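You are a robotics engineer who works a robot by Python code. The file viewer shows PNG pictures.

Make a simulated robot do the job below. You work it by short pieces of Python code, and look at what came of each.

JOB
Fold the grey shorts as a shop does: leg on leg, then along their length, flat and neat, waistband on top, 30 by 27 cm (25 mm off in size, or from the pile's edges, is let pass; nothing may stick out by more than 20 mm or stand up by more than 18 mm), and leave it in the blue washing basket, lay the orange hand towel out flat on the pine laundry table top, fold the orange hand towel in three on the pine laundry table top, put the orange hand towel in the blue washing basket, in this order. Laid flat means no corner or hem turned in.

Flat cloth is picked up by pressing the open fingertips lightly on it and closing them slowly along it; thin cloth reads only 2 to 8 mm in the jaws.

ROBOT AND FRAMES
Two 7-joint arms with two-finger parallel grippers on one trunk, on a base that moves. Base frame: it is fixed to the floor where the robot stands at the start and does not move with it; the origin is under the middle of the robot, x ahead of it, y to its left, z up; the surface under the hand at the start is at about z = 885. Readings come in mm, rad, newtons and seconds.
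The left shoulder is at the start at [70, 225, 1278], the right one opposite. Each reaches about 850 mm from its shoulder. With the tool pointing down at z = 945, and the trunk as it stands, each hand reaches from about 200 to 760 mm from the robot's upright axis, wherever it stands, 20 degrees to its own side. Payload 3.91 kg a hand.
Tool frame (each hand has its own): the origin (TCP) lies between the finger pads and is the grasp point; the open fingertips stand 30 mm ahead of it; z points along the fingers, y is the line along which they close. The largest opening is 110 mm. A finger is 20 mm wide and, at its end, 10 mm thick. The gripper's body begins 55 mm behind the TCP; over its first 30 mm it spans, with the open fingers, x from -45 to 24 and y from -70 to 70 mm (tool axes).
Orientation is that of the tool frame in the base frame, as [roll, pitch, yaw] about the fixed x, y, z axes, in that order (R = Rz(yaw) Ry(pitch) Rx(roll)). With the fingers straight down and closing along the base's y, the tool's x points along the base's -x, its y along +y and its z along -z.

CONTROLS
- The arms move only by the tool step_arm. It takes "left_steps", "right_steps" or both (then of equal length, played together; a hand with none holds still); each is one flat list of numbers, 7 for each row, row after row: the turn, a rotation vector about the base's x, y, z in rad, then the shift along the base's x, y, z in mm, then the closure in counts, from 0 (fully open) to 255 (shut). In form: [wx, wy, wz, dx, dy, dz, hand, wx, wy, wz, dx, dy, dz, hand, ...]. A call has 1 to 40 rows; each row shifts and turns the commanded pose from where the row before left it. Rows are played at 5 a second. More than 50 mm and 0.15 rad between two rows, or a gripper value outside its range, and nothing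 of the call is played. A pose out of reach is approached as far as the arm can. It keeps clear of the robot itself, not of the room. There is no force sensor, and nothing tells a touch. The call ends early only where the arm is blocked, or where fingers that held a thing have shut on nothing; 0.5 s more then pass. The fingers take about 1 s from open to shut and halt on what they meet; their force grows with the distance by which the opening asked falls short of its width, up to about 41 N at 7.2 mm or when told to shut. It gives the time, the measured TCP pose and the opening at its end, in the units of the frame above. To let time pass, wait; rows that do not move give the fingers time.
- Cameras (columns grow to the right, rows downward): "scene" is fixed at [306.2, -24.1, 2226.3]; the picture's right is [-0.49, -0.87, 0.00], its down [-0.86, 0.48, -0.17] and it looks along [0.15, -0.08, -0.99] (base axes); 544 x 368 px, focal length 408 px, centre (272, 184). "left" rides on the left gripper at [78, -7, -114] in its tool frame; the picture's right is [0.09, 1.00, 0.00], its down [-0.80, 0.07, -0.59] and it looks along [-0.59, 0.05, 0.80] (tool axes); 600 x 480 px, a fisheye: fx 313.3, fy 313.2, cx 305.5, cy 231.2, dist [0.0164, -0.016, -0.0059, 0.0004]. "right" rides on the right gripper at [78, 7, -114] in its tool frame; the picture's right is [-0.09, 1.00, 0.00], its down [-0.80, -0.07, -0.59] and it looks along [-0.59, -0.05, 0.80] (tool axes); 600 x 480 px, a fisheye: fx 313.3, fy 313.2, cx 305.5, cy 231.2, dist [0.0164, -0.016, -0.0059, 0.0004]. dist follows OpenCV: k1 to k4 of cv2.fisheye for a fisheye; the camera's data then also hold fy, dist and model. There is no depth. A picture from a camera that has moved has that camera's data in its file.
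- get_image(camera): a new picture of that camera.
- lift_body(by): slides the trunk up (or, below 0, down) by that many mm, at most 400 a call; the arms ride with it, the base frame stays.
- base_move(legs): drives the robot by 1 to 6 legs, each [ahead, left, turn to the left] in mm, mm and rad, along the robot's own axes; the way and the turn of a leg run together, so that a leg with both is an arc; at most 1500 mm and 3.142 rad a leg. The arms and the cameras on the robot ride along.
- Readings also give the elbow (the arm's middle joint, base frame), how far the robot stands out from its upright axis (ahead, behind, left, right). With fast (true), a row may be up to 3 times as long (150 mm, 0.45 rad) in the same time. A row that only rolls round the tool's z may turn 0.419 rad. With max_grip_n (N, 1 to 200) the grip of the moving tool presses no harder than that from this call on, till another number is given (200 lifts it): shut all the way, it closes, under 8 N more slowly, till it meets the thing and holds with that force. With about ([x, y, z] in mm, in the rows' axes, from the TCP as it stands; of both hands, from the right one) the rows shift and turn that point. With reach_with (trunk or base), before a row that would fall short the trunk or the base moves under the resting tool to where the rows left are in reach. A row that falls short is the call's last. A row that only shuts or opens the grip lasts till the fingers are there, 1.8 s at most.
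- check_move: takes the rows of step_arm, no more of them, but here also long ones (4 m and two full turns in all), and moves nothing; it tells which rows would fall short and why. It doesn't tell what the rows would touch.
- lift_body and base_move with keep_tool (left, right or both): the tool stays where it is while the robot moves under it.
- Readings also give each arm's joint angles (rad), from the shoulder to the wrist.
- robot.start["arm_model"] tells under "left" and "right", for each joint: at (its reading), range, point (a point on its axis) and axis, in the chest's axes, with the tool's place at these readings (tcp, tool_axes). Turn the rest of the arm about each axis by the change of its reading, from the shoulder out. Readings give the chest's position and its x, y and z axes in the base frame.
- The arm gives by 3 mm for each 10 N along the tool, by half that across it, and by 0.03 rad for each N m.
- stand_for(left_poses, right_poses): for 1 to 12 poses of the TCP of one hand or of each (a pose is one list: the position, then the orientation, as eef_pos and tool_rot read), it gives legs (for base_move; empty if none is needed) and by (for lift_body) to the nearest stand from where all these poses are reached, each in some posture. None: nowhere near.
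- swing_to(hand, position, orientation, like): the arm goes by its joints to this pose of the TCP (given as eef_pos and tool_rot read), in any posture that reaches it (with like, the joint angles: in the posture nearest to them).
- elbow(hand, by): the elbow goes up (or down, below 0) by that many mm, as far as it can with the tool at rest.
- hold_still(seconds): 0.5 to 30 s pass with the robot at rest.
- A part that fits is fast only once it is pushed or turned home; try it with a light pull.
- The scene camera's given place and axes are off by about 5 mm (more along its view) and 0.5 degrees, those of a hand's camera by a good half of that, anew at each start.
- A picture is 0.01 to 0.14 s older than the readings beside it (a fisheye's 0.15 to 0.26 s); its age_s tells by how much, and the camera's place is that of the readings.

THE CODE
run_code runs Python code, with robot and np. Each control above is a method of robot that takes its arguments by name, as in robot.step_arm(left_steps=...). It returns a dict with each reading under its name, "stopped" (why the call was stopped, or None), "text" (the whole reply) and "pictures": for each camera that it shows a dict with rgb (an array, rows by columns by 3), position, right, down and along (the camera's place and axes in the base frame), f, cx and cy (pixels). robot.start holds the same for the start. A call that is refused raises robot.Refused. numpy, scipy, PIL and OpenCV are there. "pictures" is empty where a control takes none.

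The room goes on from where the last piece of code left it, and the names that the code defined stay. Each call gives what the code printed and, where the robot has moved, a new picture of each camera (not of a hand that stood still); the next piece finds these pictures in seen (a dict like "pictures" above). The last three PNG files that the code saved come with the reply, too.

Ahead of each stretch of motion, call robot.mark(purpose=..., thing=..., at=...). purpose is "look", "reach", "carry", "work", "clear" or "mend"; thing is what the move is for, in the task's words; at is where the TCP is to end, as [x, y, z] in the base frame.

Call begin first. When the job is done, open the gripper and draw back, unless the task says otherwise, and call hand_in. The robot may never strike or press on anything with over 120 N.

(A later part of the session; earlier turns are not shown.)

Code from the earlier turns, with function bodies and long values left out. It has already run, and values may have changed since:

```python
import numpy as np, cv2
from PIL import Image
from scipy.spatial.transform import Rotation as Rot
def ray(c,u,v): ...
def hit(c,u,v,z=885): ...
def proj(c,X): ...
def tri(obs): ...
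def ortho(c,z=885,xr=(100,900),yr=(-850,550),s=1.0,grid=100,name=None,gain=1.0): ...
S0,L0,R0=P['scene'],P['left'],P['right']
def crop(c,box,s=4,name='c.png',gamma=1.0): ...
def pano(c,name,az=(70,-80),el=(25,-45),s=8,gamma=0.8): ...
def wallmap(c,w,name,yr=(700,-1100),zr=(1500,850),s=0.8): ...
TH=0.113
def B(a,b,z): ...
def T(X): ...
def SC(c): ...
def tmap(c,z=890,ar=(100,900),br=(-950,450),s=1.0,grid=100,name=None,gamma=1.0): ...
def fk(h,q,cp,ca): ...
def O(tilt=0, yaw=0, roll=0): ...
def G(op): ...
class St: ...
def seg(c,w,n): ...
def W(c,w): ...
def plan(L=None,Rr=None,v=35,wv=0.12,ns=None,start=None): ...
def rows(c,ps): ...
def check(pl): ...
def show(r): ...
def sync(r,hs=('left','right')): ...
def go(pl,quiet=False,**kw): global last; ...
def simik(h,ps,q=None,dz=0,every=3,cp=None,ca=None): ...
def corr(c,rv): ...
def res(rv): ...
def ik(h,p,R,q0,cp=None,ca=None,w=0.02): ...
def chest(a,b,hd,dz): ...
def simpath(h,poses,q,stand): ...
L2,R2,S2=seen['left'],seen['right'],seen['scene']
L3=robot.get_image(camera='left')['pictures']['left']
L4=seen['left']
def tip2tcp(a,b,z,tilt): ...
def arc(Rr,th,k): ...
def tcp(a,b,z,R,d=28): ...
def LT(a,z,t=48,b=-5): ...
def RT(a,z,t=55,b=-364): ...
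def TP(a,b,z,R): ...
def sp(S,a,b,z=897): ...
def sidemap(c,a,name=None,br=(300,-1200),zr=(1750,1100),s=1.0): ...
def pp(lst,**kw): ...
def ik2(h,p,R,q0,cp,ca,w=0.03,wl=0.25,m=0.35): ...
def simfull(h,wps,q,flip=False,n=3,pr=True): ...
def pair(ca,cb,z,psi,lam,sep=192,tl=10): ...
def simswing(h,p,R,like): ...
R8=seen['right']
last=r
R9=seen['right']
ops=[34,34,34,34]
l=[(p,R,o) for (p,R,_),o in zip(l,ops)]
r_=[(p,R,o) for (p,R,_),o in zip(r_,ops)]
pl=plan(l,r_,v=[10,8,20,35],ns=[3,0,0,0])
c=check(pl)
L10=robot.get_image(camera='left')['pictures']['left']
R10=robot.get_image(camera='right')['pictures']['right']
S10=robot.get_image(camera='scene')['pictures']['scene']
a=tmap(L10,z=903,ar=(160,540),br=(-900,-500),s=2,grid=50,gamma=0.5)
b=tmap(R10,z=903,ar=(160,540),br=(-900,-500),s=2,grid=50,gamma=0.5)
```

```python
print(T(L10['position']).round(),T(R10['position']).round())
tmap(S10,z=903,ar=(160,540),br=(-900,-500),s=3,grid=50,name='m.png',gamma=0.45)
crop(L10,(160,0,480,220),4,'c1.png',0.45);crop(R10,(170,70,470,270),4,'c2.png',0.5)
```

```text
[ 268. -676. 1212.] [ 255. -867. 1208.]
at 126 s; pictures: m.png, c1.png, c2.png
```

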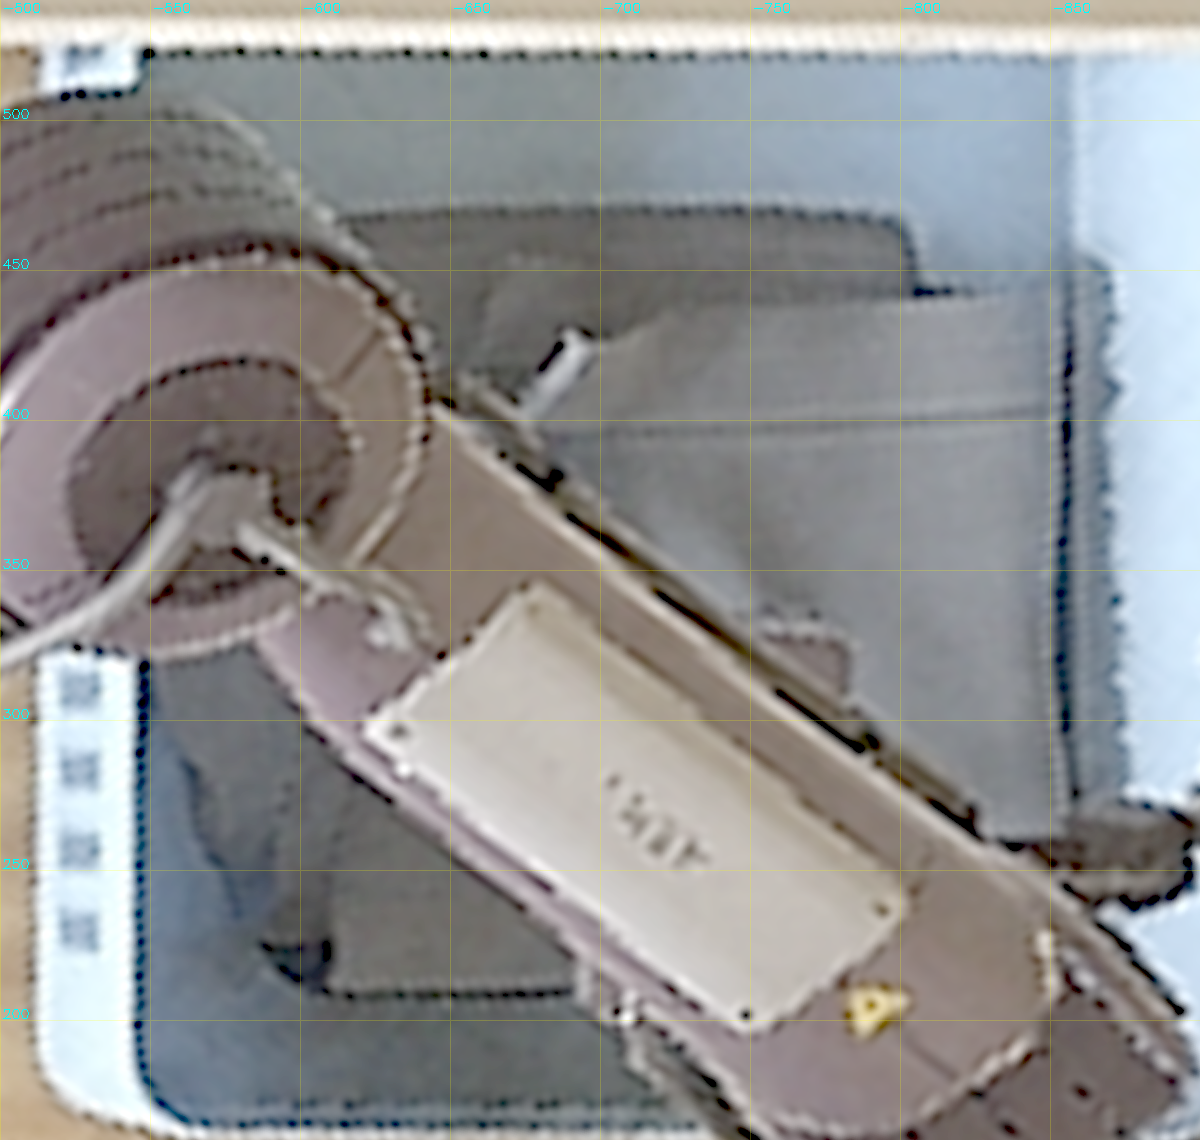

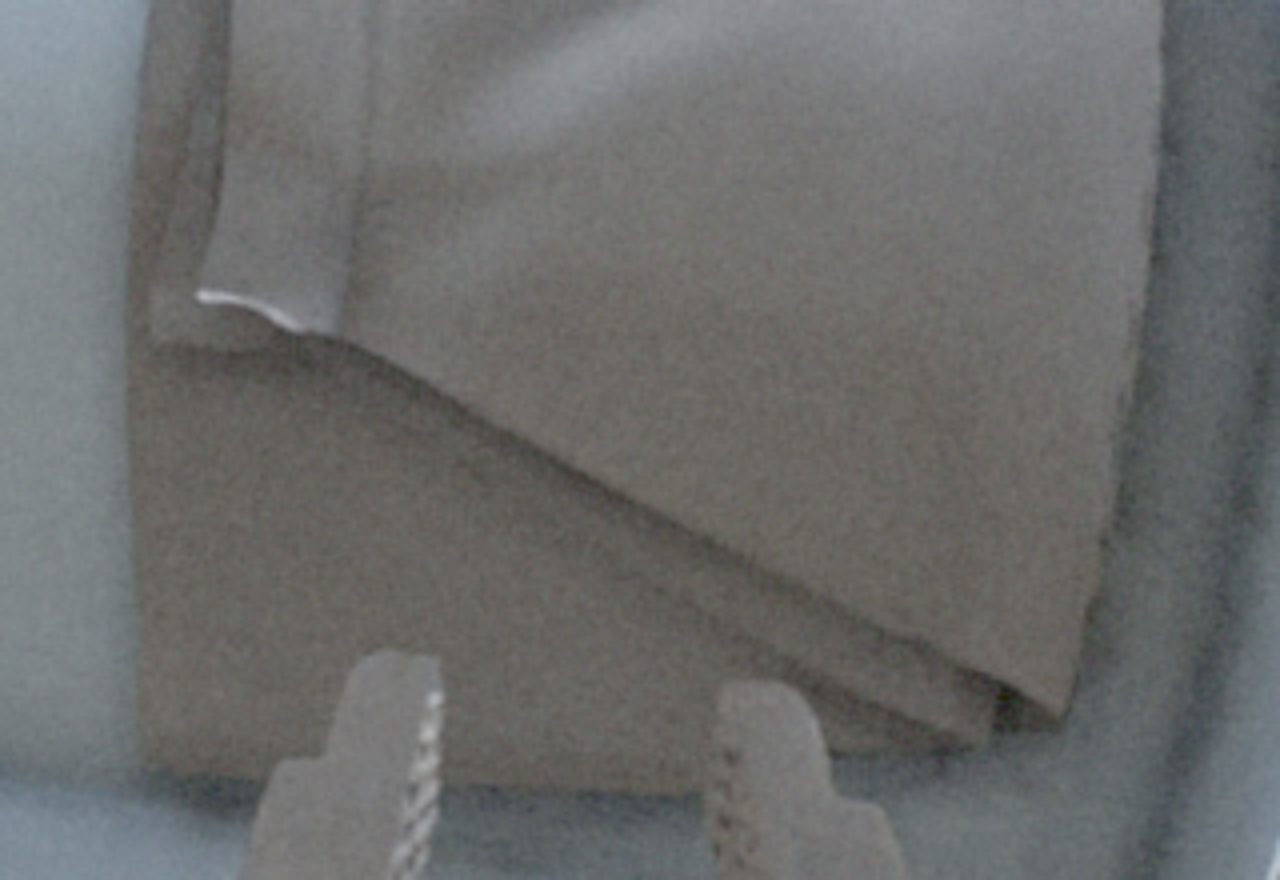

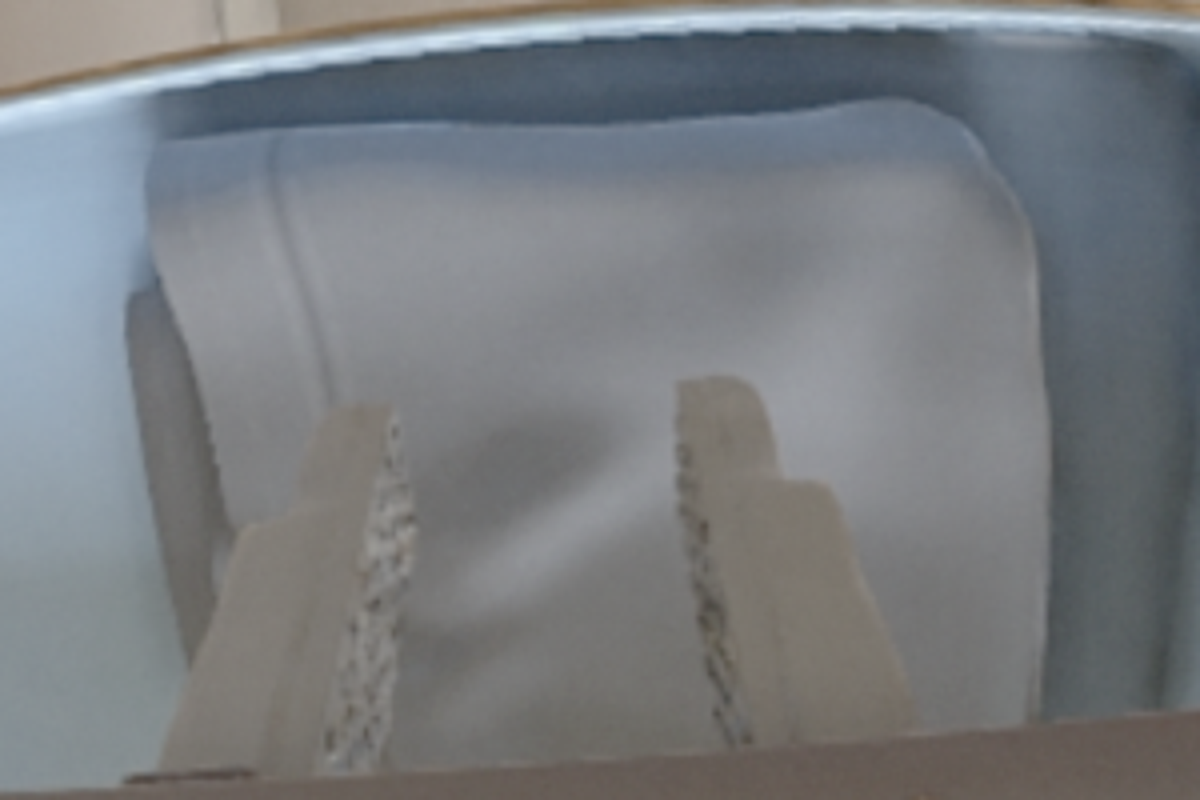

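```python
def sray(a,b,z=903,da=5,db=-5):
    c=dict(SC(S10)); c['position']=c['position']+B(da,db,0); return (c,*[float(x) for x in proj(c,B(a+da,b+db,z))])
for nm,o in [('waist corner',[(L10,209.3,73.8),sray(429,-693)]),('fold left corner',[(L10,425.5,179.5),sray(209,-608)]),('inner waist corner',[(L10,198,85),sray(452,-666)]),('hem right',[(R10,202,144),sray(465,-801)])]:
    X,e=tri(o);print(nm,T(X).round(),e)
# seam line heights: compare a of the seam in hand cams and scene
for c,uv in [(R10,(238,107)),(R10,(240,122)),(R10,(246,145)),(R10,(252,168)),(L10,(252,10)),(L10,(250,45)),(L10,(246,78))]:
    print([T(hit(c,*uv,z)).round()[:2].tolist() for z in (900,910,920,930,940)])
```

```text
waist corner [ 431. -685.  931.] [0.0, 0.0]
fold left corner [ 214. -605.  922.] [0.8, 0.8]
inner waist corner [ 458. -672.  905.] [2.1, 2.1]
hem right [ 472. -814.  891.] [0.9, 0.9]
[[413.0, -853.0], [408.0, -853.0], [403.0, -853.0], [398.0, -854.0], [393.0, -854.0]]
[[413.0, -836.0], [408.0, -837.0], [403.0, -838.0], [398.0, -839.0], [393.0, -840.0]]
[[410.0, -810.0], [405.0, -812.0], [400.0, -813.0], [395.0, -815.0], [390.0, -817.0]]
[[406.0, -783.0], [402.0, -786.0], [397.0, -789.0], [392.0, -791.0], [387.0, -794.0]]
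[[404.0, -755.0], [400.0, -753.0], [395.0, -750.0], [391.0, -748.0], [386.0, -745.0]]
[[403.0, -717.0], [399.0, -715.0], [394.0, -714.0], [390.0, -713.0], [386.0, -711.0]]
[[405.0, -681.0], [400.0, -681.0], [396.0, -681.0], [392.0, -680.0], [387.0, -680.0]]
at 126 s; pictures: none, as the robot has not moved
```

```python
def OR(lam,tl=6): return pair(0,0,0,-90,lam,tl=tl)[0][1]
Ra=OR(10)
def w(a,b,z,op=None,R=Ra): return (TP(a,b,z,R),R,op)
LP=[w(405,-690,975,6),w(420,-697,940),w(434,-685,914),w(443,-678,899),w(443,-678,899),w(440,-680,935),w(250,-625,955),w(228,-622,925),w(224,-622,898),w(224,-622,898),w(228,-622,940),w(310,-618,1070,50)]
RP=[w(405,-845,975,6),w(425,-842,940),w(425,-840,918),w(425,-840,900),w(425,-840,900),w(422,-840,935),w(255,-800,955),w(234,-795,925),w(230,-795,898),w(230,-795,898),w(234,-795,940),w(310,-810,1070,50)]
pl=plan(LP,RP,v=[40,22,16,9,9,20,45,20,12,12,25,40]);print(len(pl['left']));c=check(pl)
if 'every row' in c['text']:
    robot.mark(purpose='work',thing='grey shorts',at=list(B(224,-622,928)))
    r=go(pl)
    L10=robot.get_image(camera='left')['pictures']['left'];R10=robot.get_image(camera='right')['pictures']['right'];S10=robot.get_image(camera='scene')['pictures']['scene']
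    tmap(S10,z=903,ar=(160,540),br=(-900,-500),s=3,grid=50,name='m.png',gamma=0.45)
    crop(L10,(160,0,480,220),4,'c1.png',0.45);crop(R10,(170,70,470,270),4,'c2.png',0.5)
```

```text
31
every row is in reach
left T [ 304.2 -615.4 1100.1] err [-0.6 -0.6  0.7] rot err 0.002 open 49.6 elbow [ 373. -332. 1443.] q [1.988, -0.005, -1.941, 1.567, -1.232, 0.211, -0.873]
right T [ 303.4 -808.6 1099. ] err [-1.5 -1.7 -0.4] rot err 0.006 open 49.6 elbow [ -30. -751. 1406.] q [1.906, 0.586, -2.005, 1.419, -1.201, 0.188, 0.141]
t 133.3 stopped None chest [10.2, -265.2, 1328.5]
at 133 s; pictures: scene, right, left, m.png, c1.png, c2.png
```

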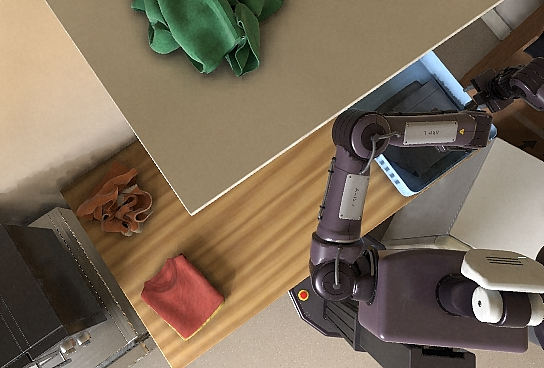

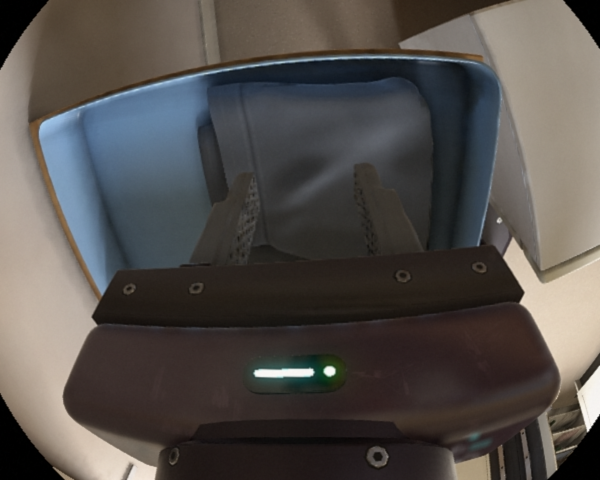

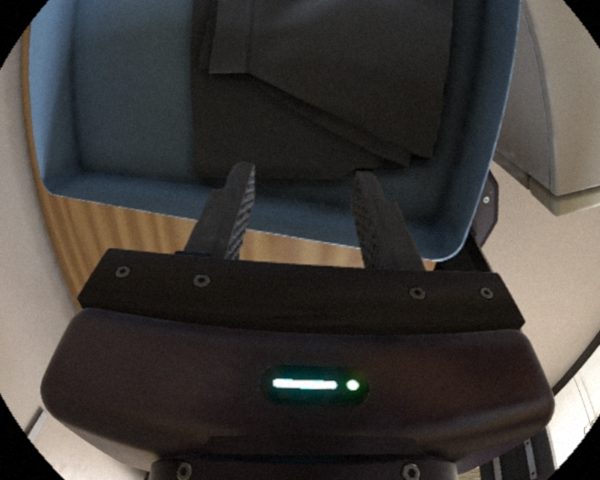

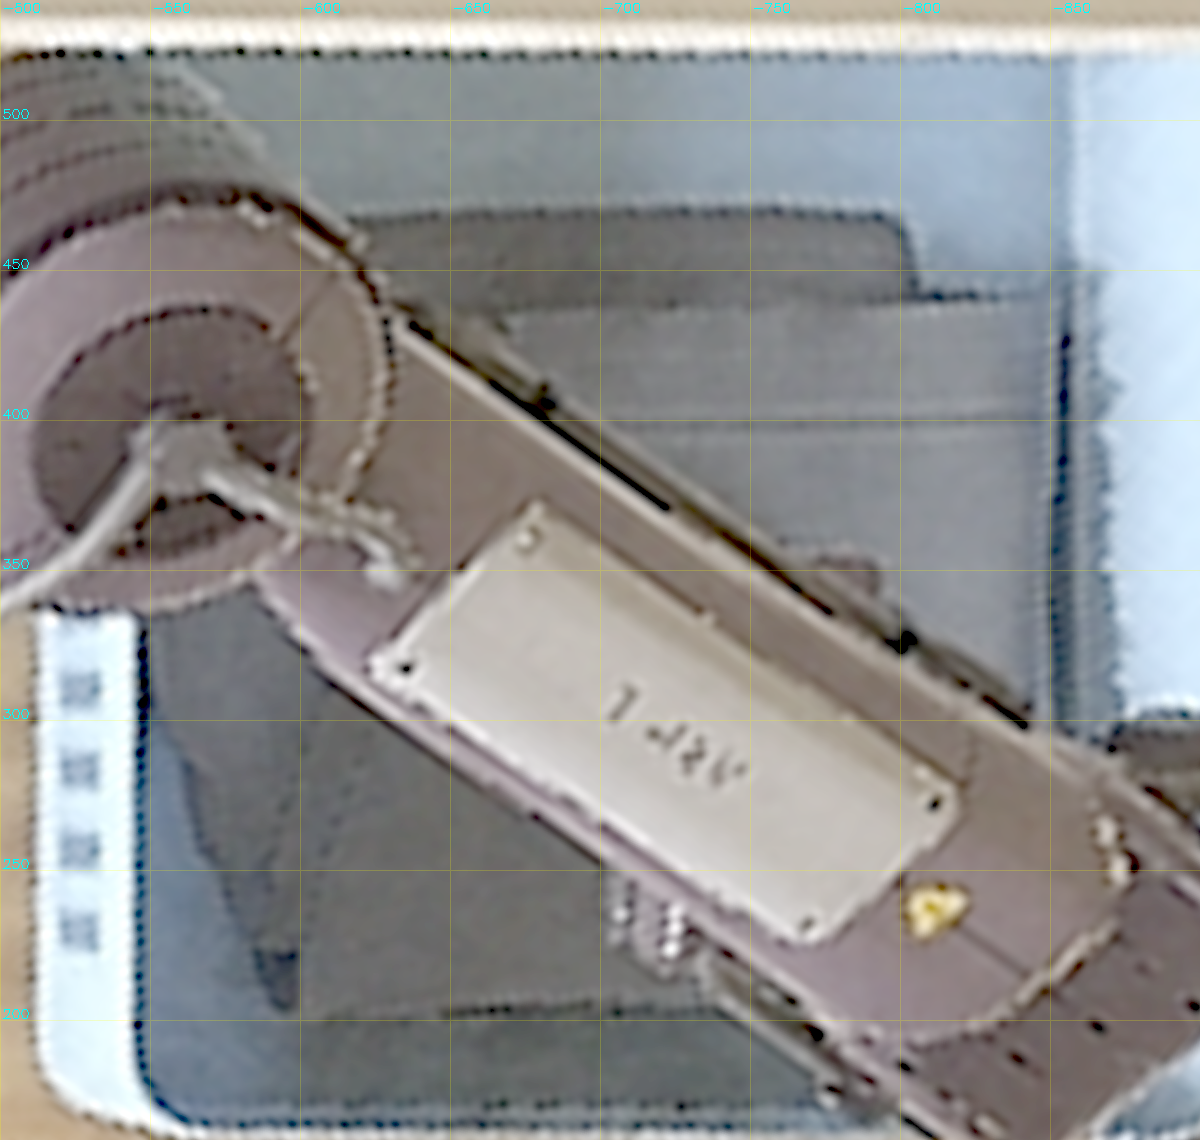

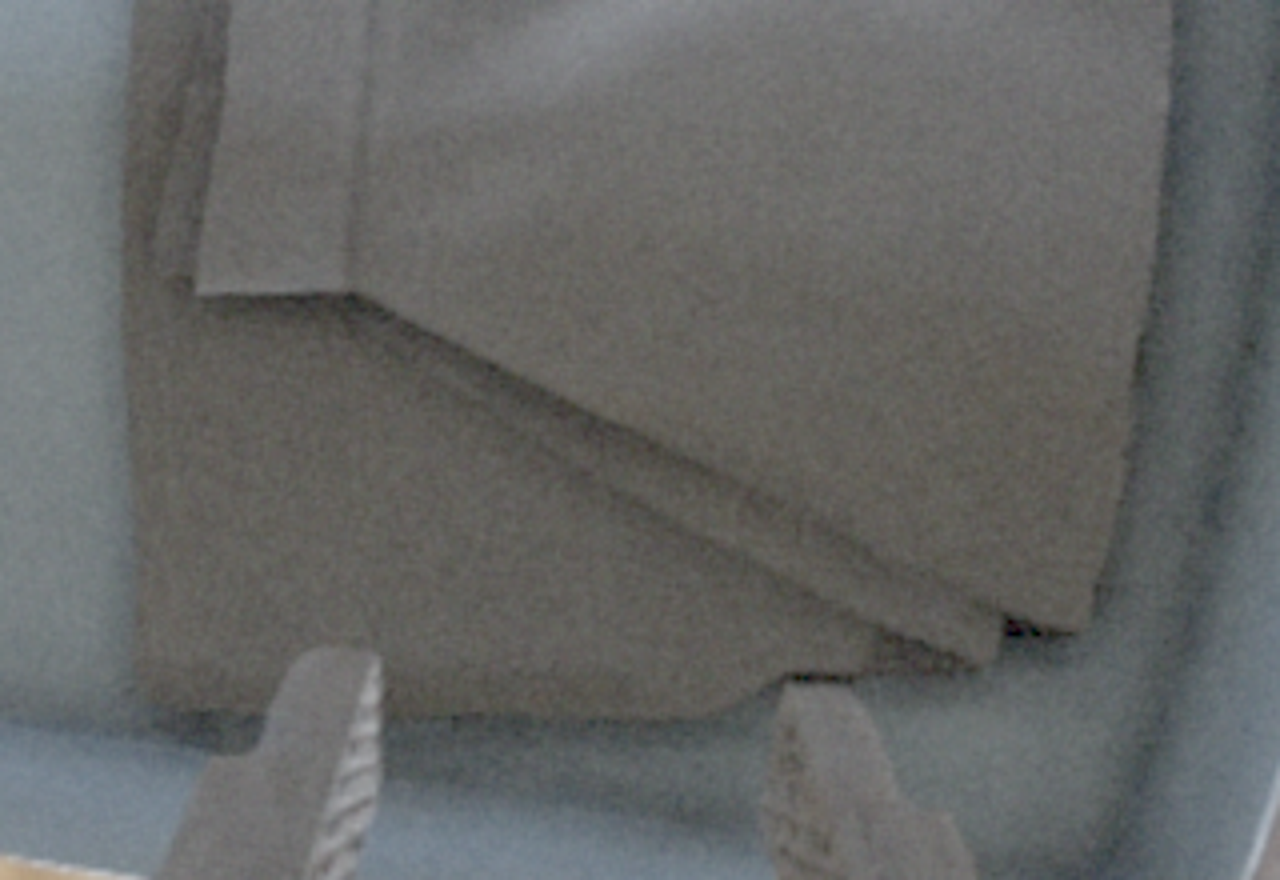

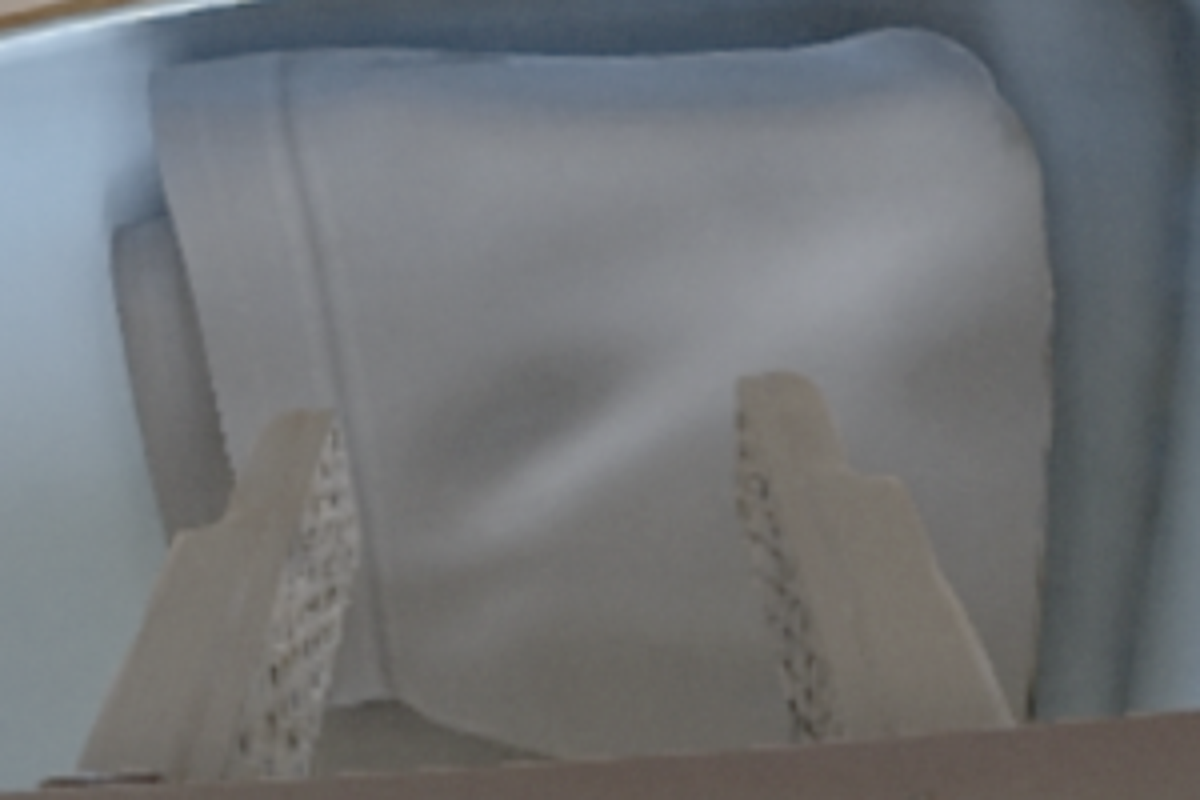

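```python
for nm,c,uv,z in [('hem L',L10,(195,177),892),('side',L10,(330,179),892),('hem mid',L10,(190.5,60),893),('R edge fold',R10,(395,77),903),('R edge waist',R10,(240,83),905),('R mid',R10,(310,84),905),('fold',R10,(433,160),905),('fold L',L10,(433,155),905)]:
    print(nm,T(hit(c,*uv,z)).round())
for nm,o in [('waist corner',[(L10,209,74),sray(437,-670)]),('fold left corner',[(L10,432,157),sray(200,-597)]),('seam end',[(L10,248,73),(R10,267.5,245)])]:
    X,e=tri(o);print(nm,T(X).round(),e)
a=tmap(L10,z=900,ar=(160,540),br=(-900,-500),s=2,grid=50,gamma=0.45);b=tmap(R10,z=903,ar=(160,540),br=(-900,-500),s=2,grid=50,gamma=0.5)
Image.fromarray(np.hstack([a,b])).save('m.png')
```

```text
hem L [ 472. -541.  892.]
side [ 306. -560.  892.]
hem mid [ 474. -684.  893.]
R edge fold [ 249. -857.  903.]
R edge waist [ 403. -861.  905.]
R mid [ 331. -852.  905.]
fold [ 209. -773.  905.]
fold L [ 203. -610.  905.]
waist corner [ 440. -669.  915.] [0.8, 0.8]
fold left corner [ 203. -605.  897.] [1.9, 1.9]
seam end [ 397. -670.  915.] [0.6, 0.6]
at 133 s; pictures: m.png
```

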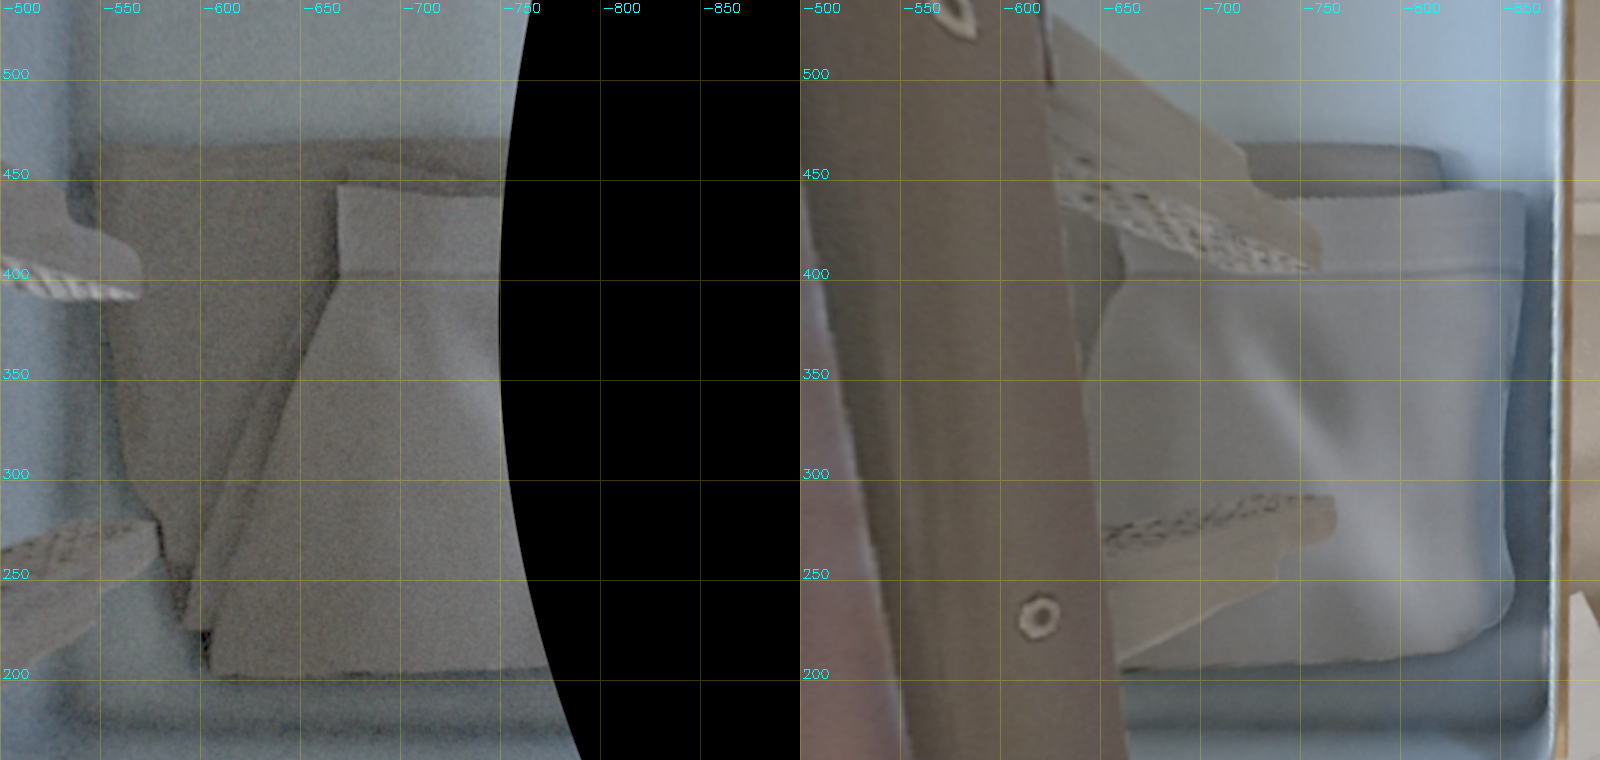

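```python
ims=[robot.get_image(camera='scene')['pictures']['scene'] for _ in range(6)]
Sa=dict(ims[0]);Sa['rgb']=np.mean([i['rgb'] for i in ims],0).astype(np.uint8)
a=tmap(Sa,z=910,ar=(560,860),br=(120,420),s=3,grid=50,gamma=0.65);b=tmap(L0,z=910,ar=(560,860),br=(120,420),s=3,grid=50,gamma=0.65)
Image.fromarray(np.hstack([a,b])).save('m.png')
a=tmap(L2,z=910,ar=(560,860),br=(120,420),s=3,grid=50,gamma=0.65);b=tmap(L4,z=910,ar=(560,860),br=(120,420),s=3,grid=50,gamma=0.65)
Image.fromarray(np.hstack([a,b])).save('m2.png')
a=tmap(R8 if False else R9,z=910,ar=(560,860),br=(120,420),s=3,grid=50,gamma=0.65)
crop(L3,(420,100,600,310),6,'c1.png',0.6)
```

```text
at 133 s; pictures: m.png, m2.png, c1.png
```

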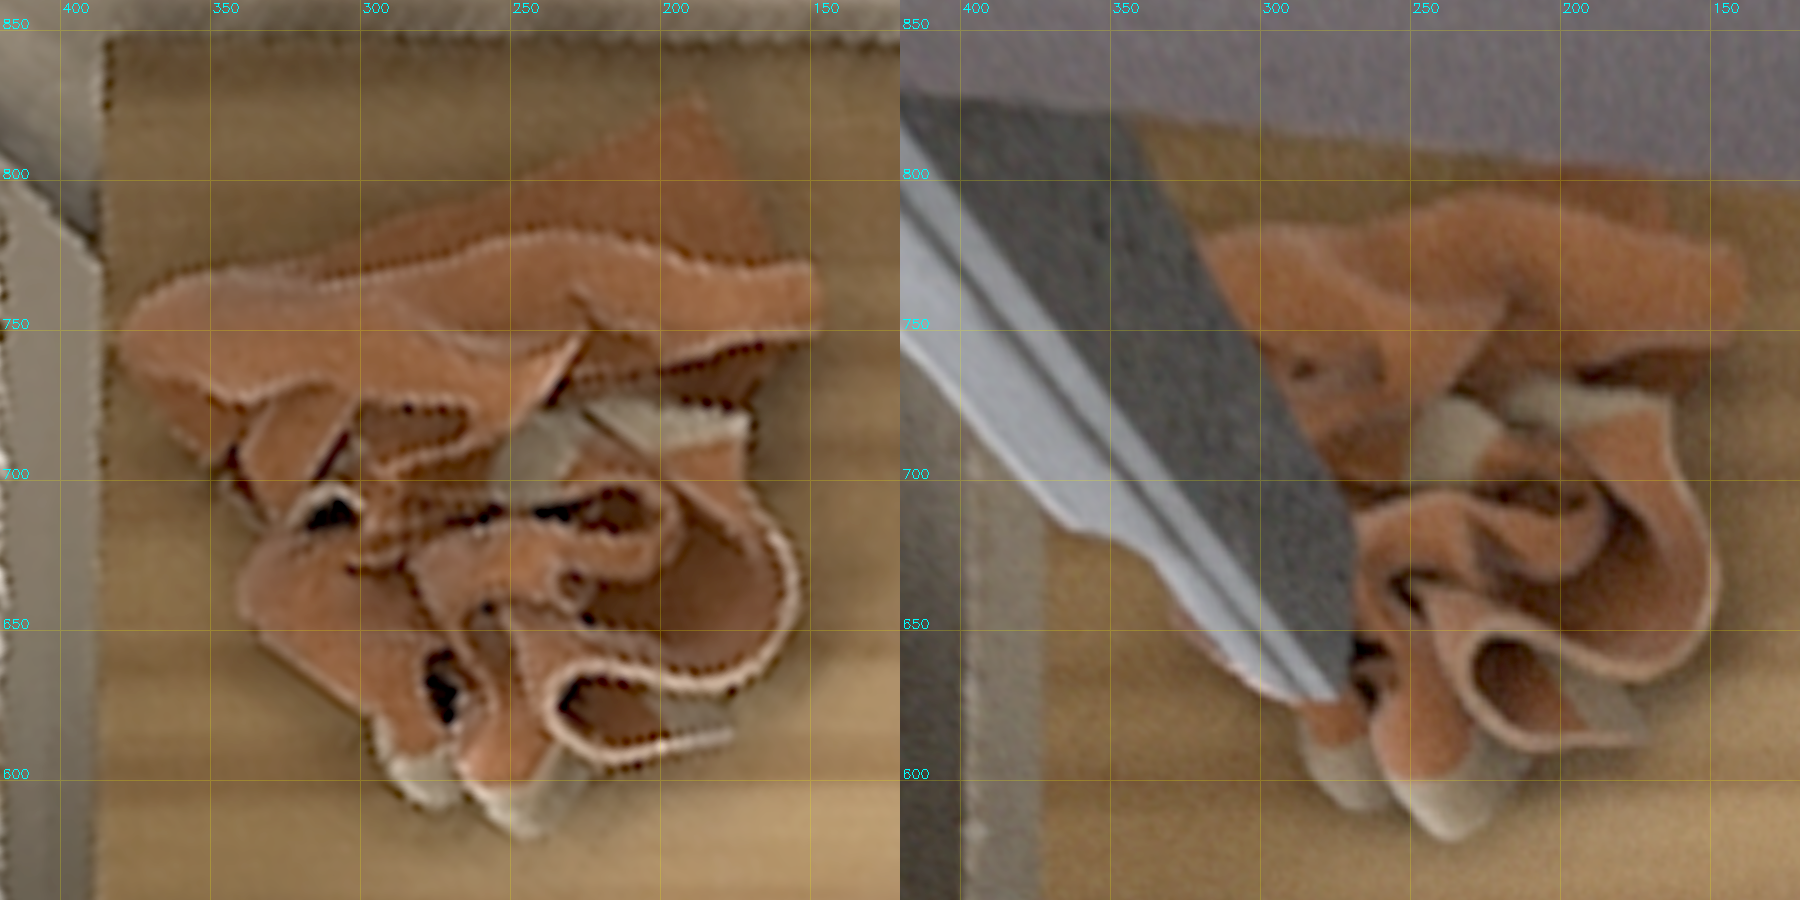

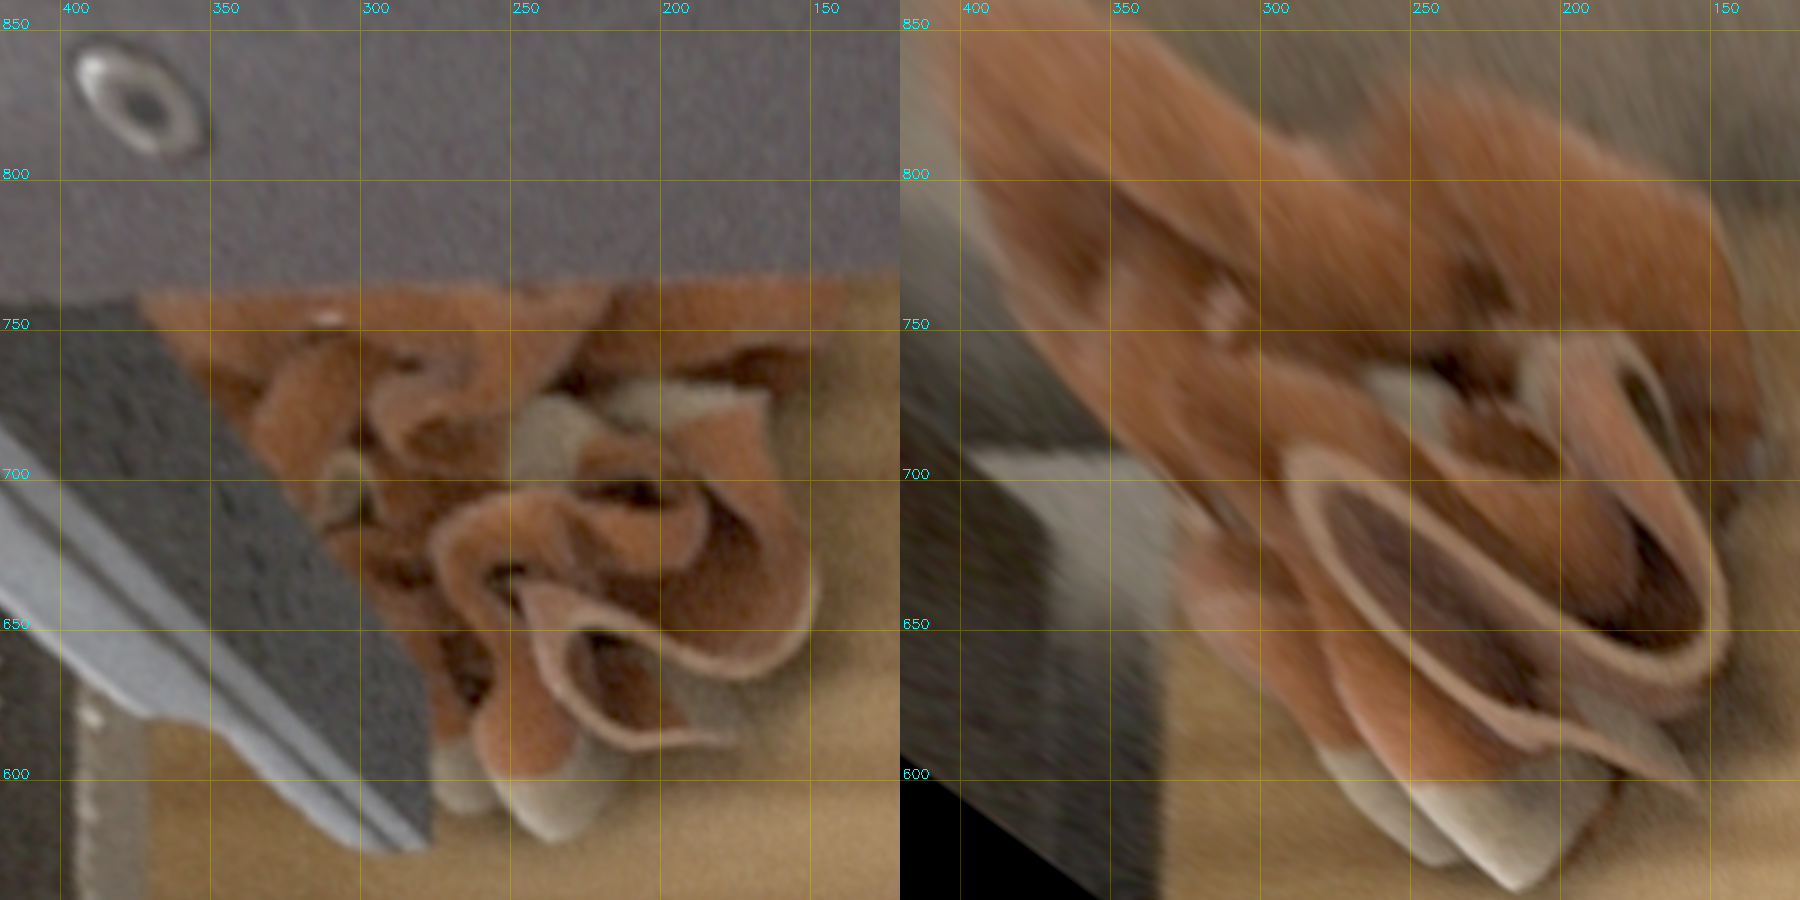

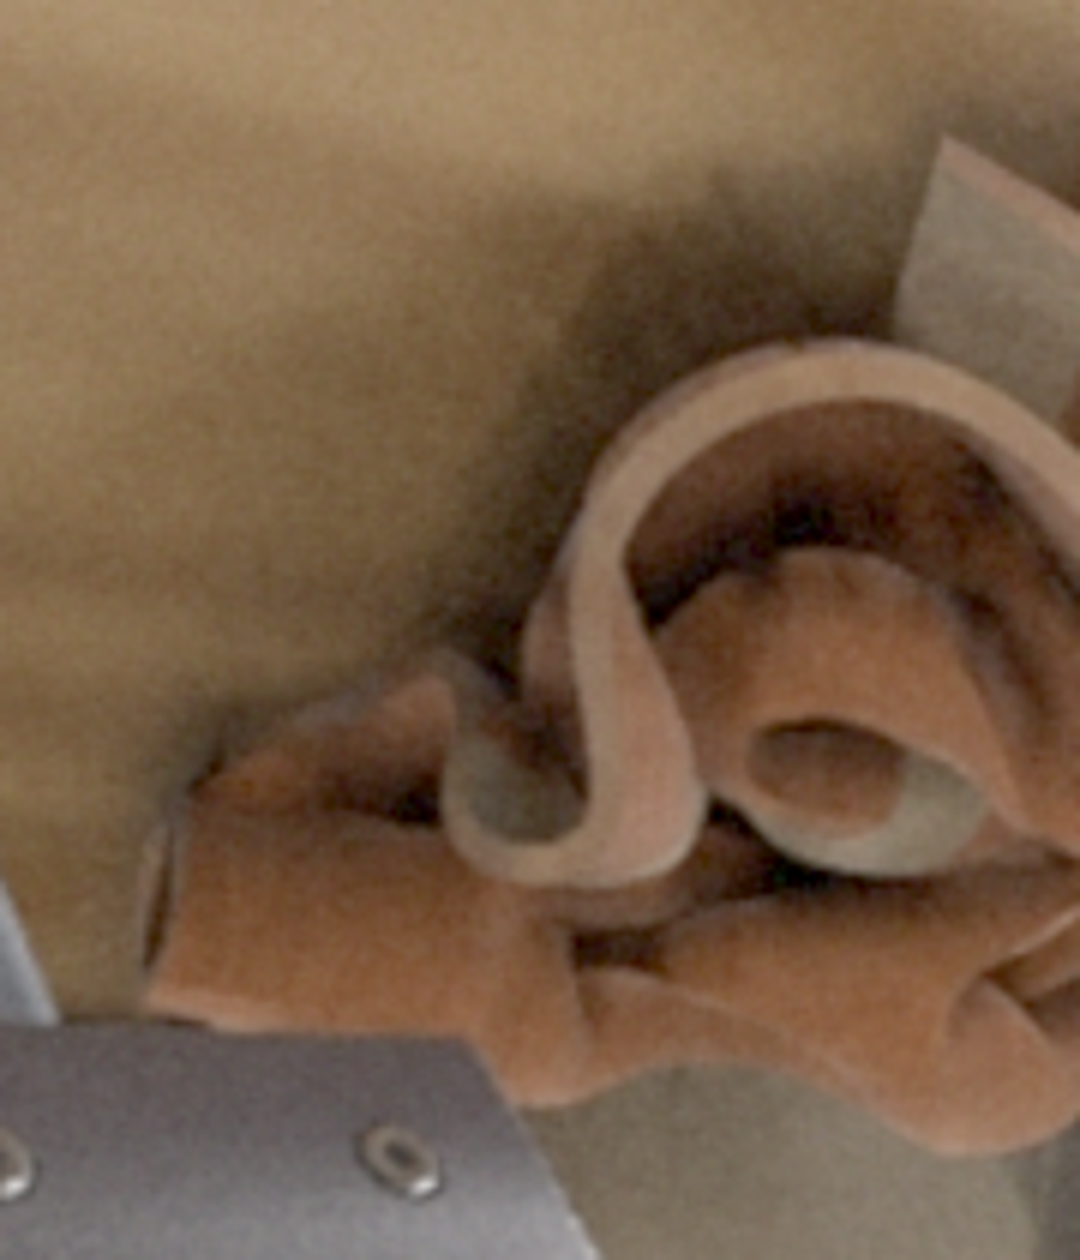

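```python
def stand():
    x,y,h=last['robot x, y, heading']; t=T([x,y,0]); return t[0],t[1],np.degrees(h-TH)
def rob(x,y,z):
    a,b,h=stand();h=np.radians(h); return (a+x*np.cos(h)-y*np.sin(h),b+x*np.sin(h)+y*np.cos(h),z)
def OL(yaw,tilt,az=0):
    # yaw of the hand about the vertical, then fingers leaned by tilt toward azimuth az (table frame, deg)
    ax=Rot.from_euler('z',TH+np.radians(az)).apply([0,-1,0])
    return Rot.from_rotvec(ax*np.radians(tilt))*O(0,yaw)
def drive(a,b,h):
    global last
    a0,b0,h0=stand();d=np.radians(h-h0);m=np.radians((h+h0)/2);k=np.sinc(d/2/np.pi)
    v=np.array([[np.cos(m),np.sin(m)],[-np.sin(m),np.cos(m)]])@[a-a0,b-b0]/k
    r=robot.base_move(legs=[[float(v[0]),float(v[1]),float(d)]]);last=r;sync(r);show(r);print('stand',np.round(stand(),1));return r
h0=stand()[2]
pl=plan([(rob(440,170,1085),OL(-165+h0,22,h0),50)],[(rob(410,-130,1075),OL(95+h0,20,h0+10),36)],v=45,wv=0.14);print(len(pl['left']));c=check(pl)
if 'every row' in c['text']:
    robot.mark(purpose='reach',thing='orange hand towel',at=list(B(800,190,920)))
    go(pl); drive(-8,40,-3)
```

```text
9
every row is in reach
left T [ 420.4 -420.1 1085.4] err [-1.  -0.4  0.4] rot err 0.004 open 49.6 elbow [ 466. -104. 1405.] q [1.974, 0.846, -1.991, 2.253, -1.237, -0.248, 0.052]
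right T [ 200.6 -627.9 1074.4] err [-1.3 -1.6 -0.6] rot err 0.004 open 34.8 elbow [ -86. -768. 1387.] q [1.862, 0.792, -1.887, 2.299, -1.262, -0.262, 1.389]
t 136.8 stopped None chest [9.9, -262.6, 1328.6]
left T [ 440.1  187.2 1085.6] err [0. 0. 0.] rot err 0.0 open 49.6 elbow [ 281.  461. 1405.] q [1.974, 0.845, -1.991, 2.251, -1.241, -0.246, 0.054]
right T [ 397.  -112.1 1074.6] err [0. 0. 0.] rot err 0.0 open 34.8 elbow [ 258. -401. 1387.] q [1.862, 0.791, -1.887, 2.297, -1.262, -0.262, 1.389]
t 139.6 stopped None chest [-7.6, 37.7, 1328.6]
stand [-7.4 36.9 -2.6]
at 140 s; pictures: scene, right, left
```

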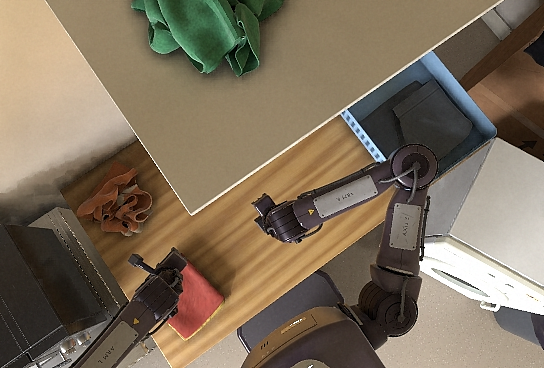

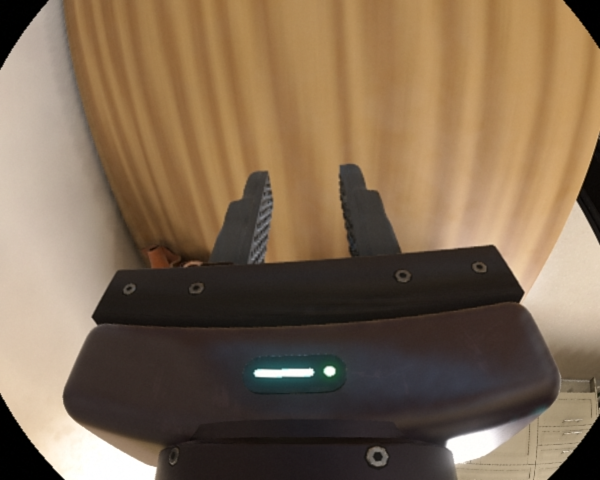

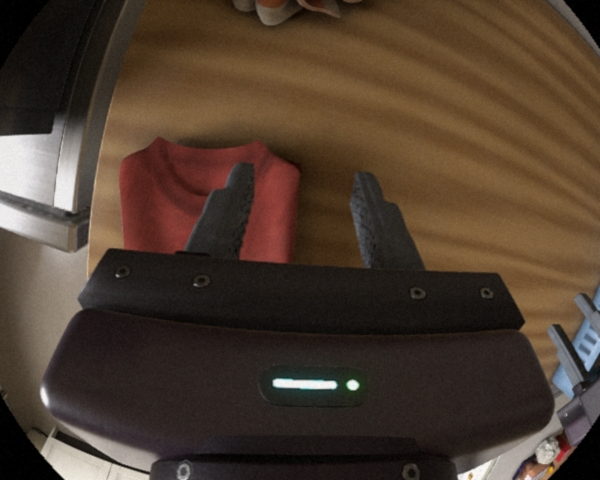

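```python
r=robot.lift_body(by=-80);last=r;sync(r)
pl=plan([((680,190,1020),OL(-162,32,-5),44)],[((560,120,985),OL(92,25,15),32)],v=40,wv=0.14);c=check(pl)
simik('right',pl['right'],every=2)
if 'every row' in c['text']: go(pl)
L11=robot.get_image(camera='left')['pictures']['left'];R11=robot.get_image(camera='right')['pictures']['right']
crop(L11,(100,0,460,280),4,'c1.png',0.6);crop(R11,(100,60,460,280),4,'c2.png',0.7)
```

```text
every row is in reach
right 0 tcp [417. -84. 994.] elb [ 282. -373. 1308.] j5 [ 343. -101. 1246.] j6 [ 350.  -94. 1171.] err 0 [ 1.83  0.67 -1.87  2.18 -1.24 -0.26  1.4 ]
right 2 tcp [458. -26. 991.] elb [ 316. -318. 1305.] j5 [ 378.  -47. 1241.] j6 [ 388.  -39. 1168.] err 0 [ 1.79  0.46 -1.84  1.97 -1.22 -0.25  1.4 ]
right 4 tcp [499.  33. 989.] elb [ 338. -262. 1299.] j5 [ 413.    7. 1237.] j6 [ 426.   16. 1163.] err 0 [ 1.76  0.26 -1.83  1.72 -1.19 -0.23  1.36]
right 6 tcp [540.  91. 986.] elb [ 348. -201. 1290.] j5 [ 447.   60. 1232.] j6 [ 463.   71. 1159.] err 0 [ 1.72  0.06 -1.83  1.42 -1.15 -0.19  1.29]
right 7 tcp [560. 120. 985.] elb [ 348. -169. 1284.] j5 [ 463.   87. 1229.] j6 [ 482.   99. 1157.] err 0 [ 1.7  -0.05 -1.83  1.25 -1.12 -0.16  1.24]
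left T [ 680.9  190.8 1019.1] err [ 0.9  0.8 -0.9] rot err 0.006 open 43.6 elbow [ 334.  395. 1308.] q [1.833, 0.578, -1.984, 1.401, -0.946, -0.138, -0.375]
right T [561.6 119.6 984.1] err [ 1.6 -0.4 -0.9] rot err 0.004 open 32.0 elbow [ 349. -171. 1287.] q [1.717, -0.045, -1.836, 1.286, -1.126, -0.166, 1.258]
t 143.8 stopped None chest [-5.9, 38.2, 1248.2]
at 144 s; pictures: scene, right, left, c1.png, c2.png
```

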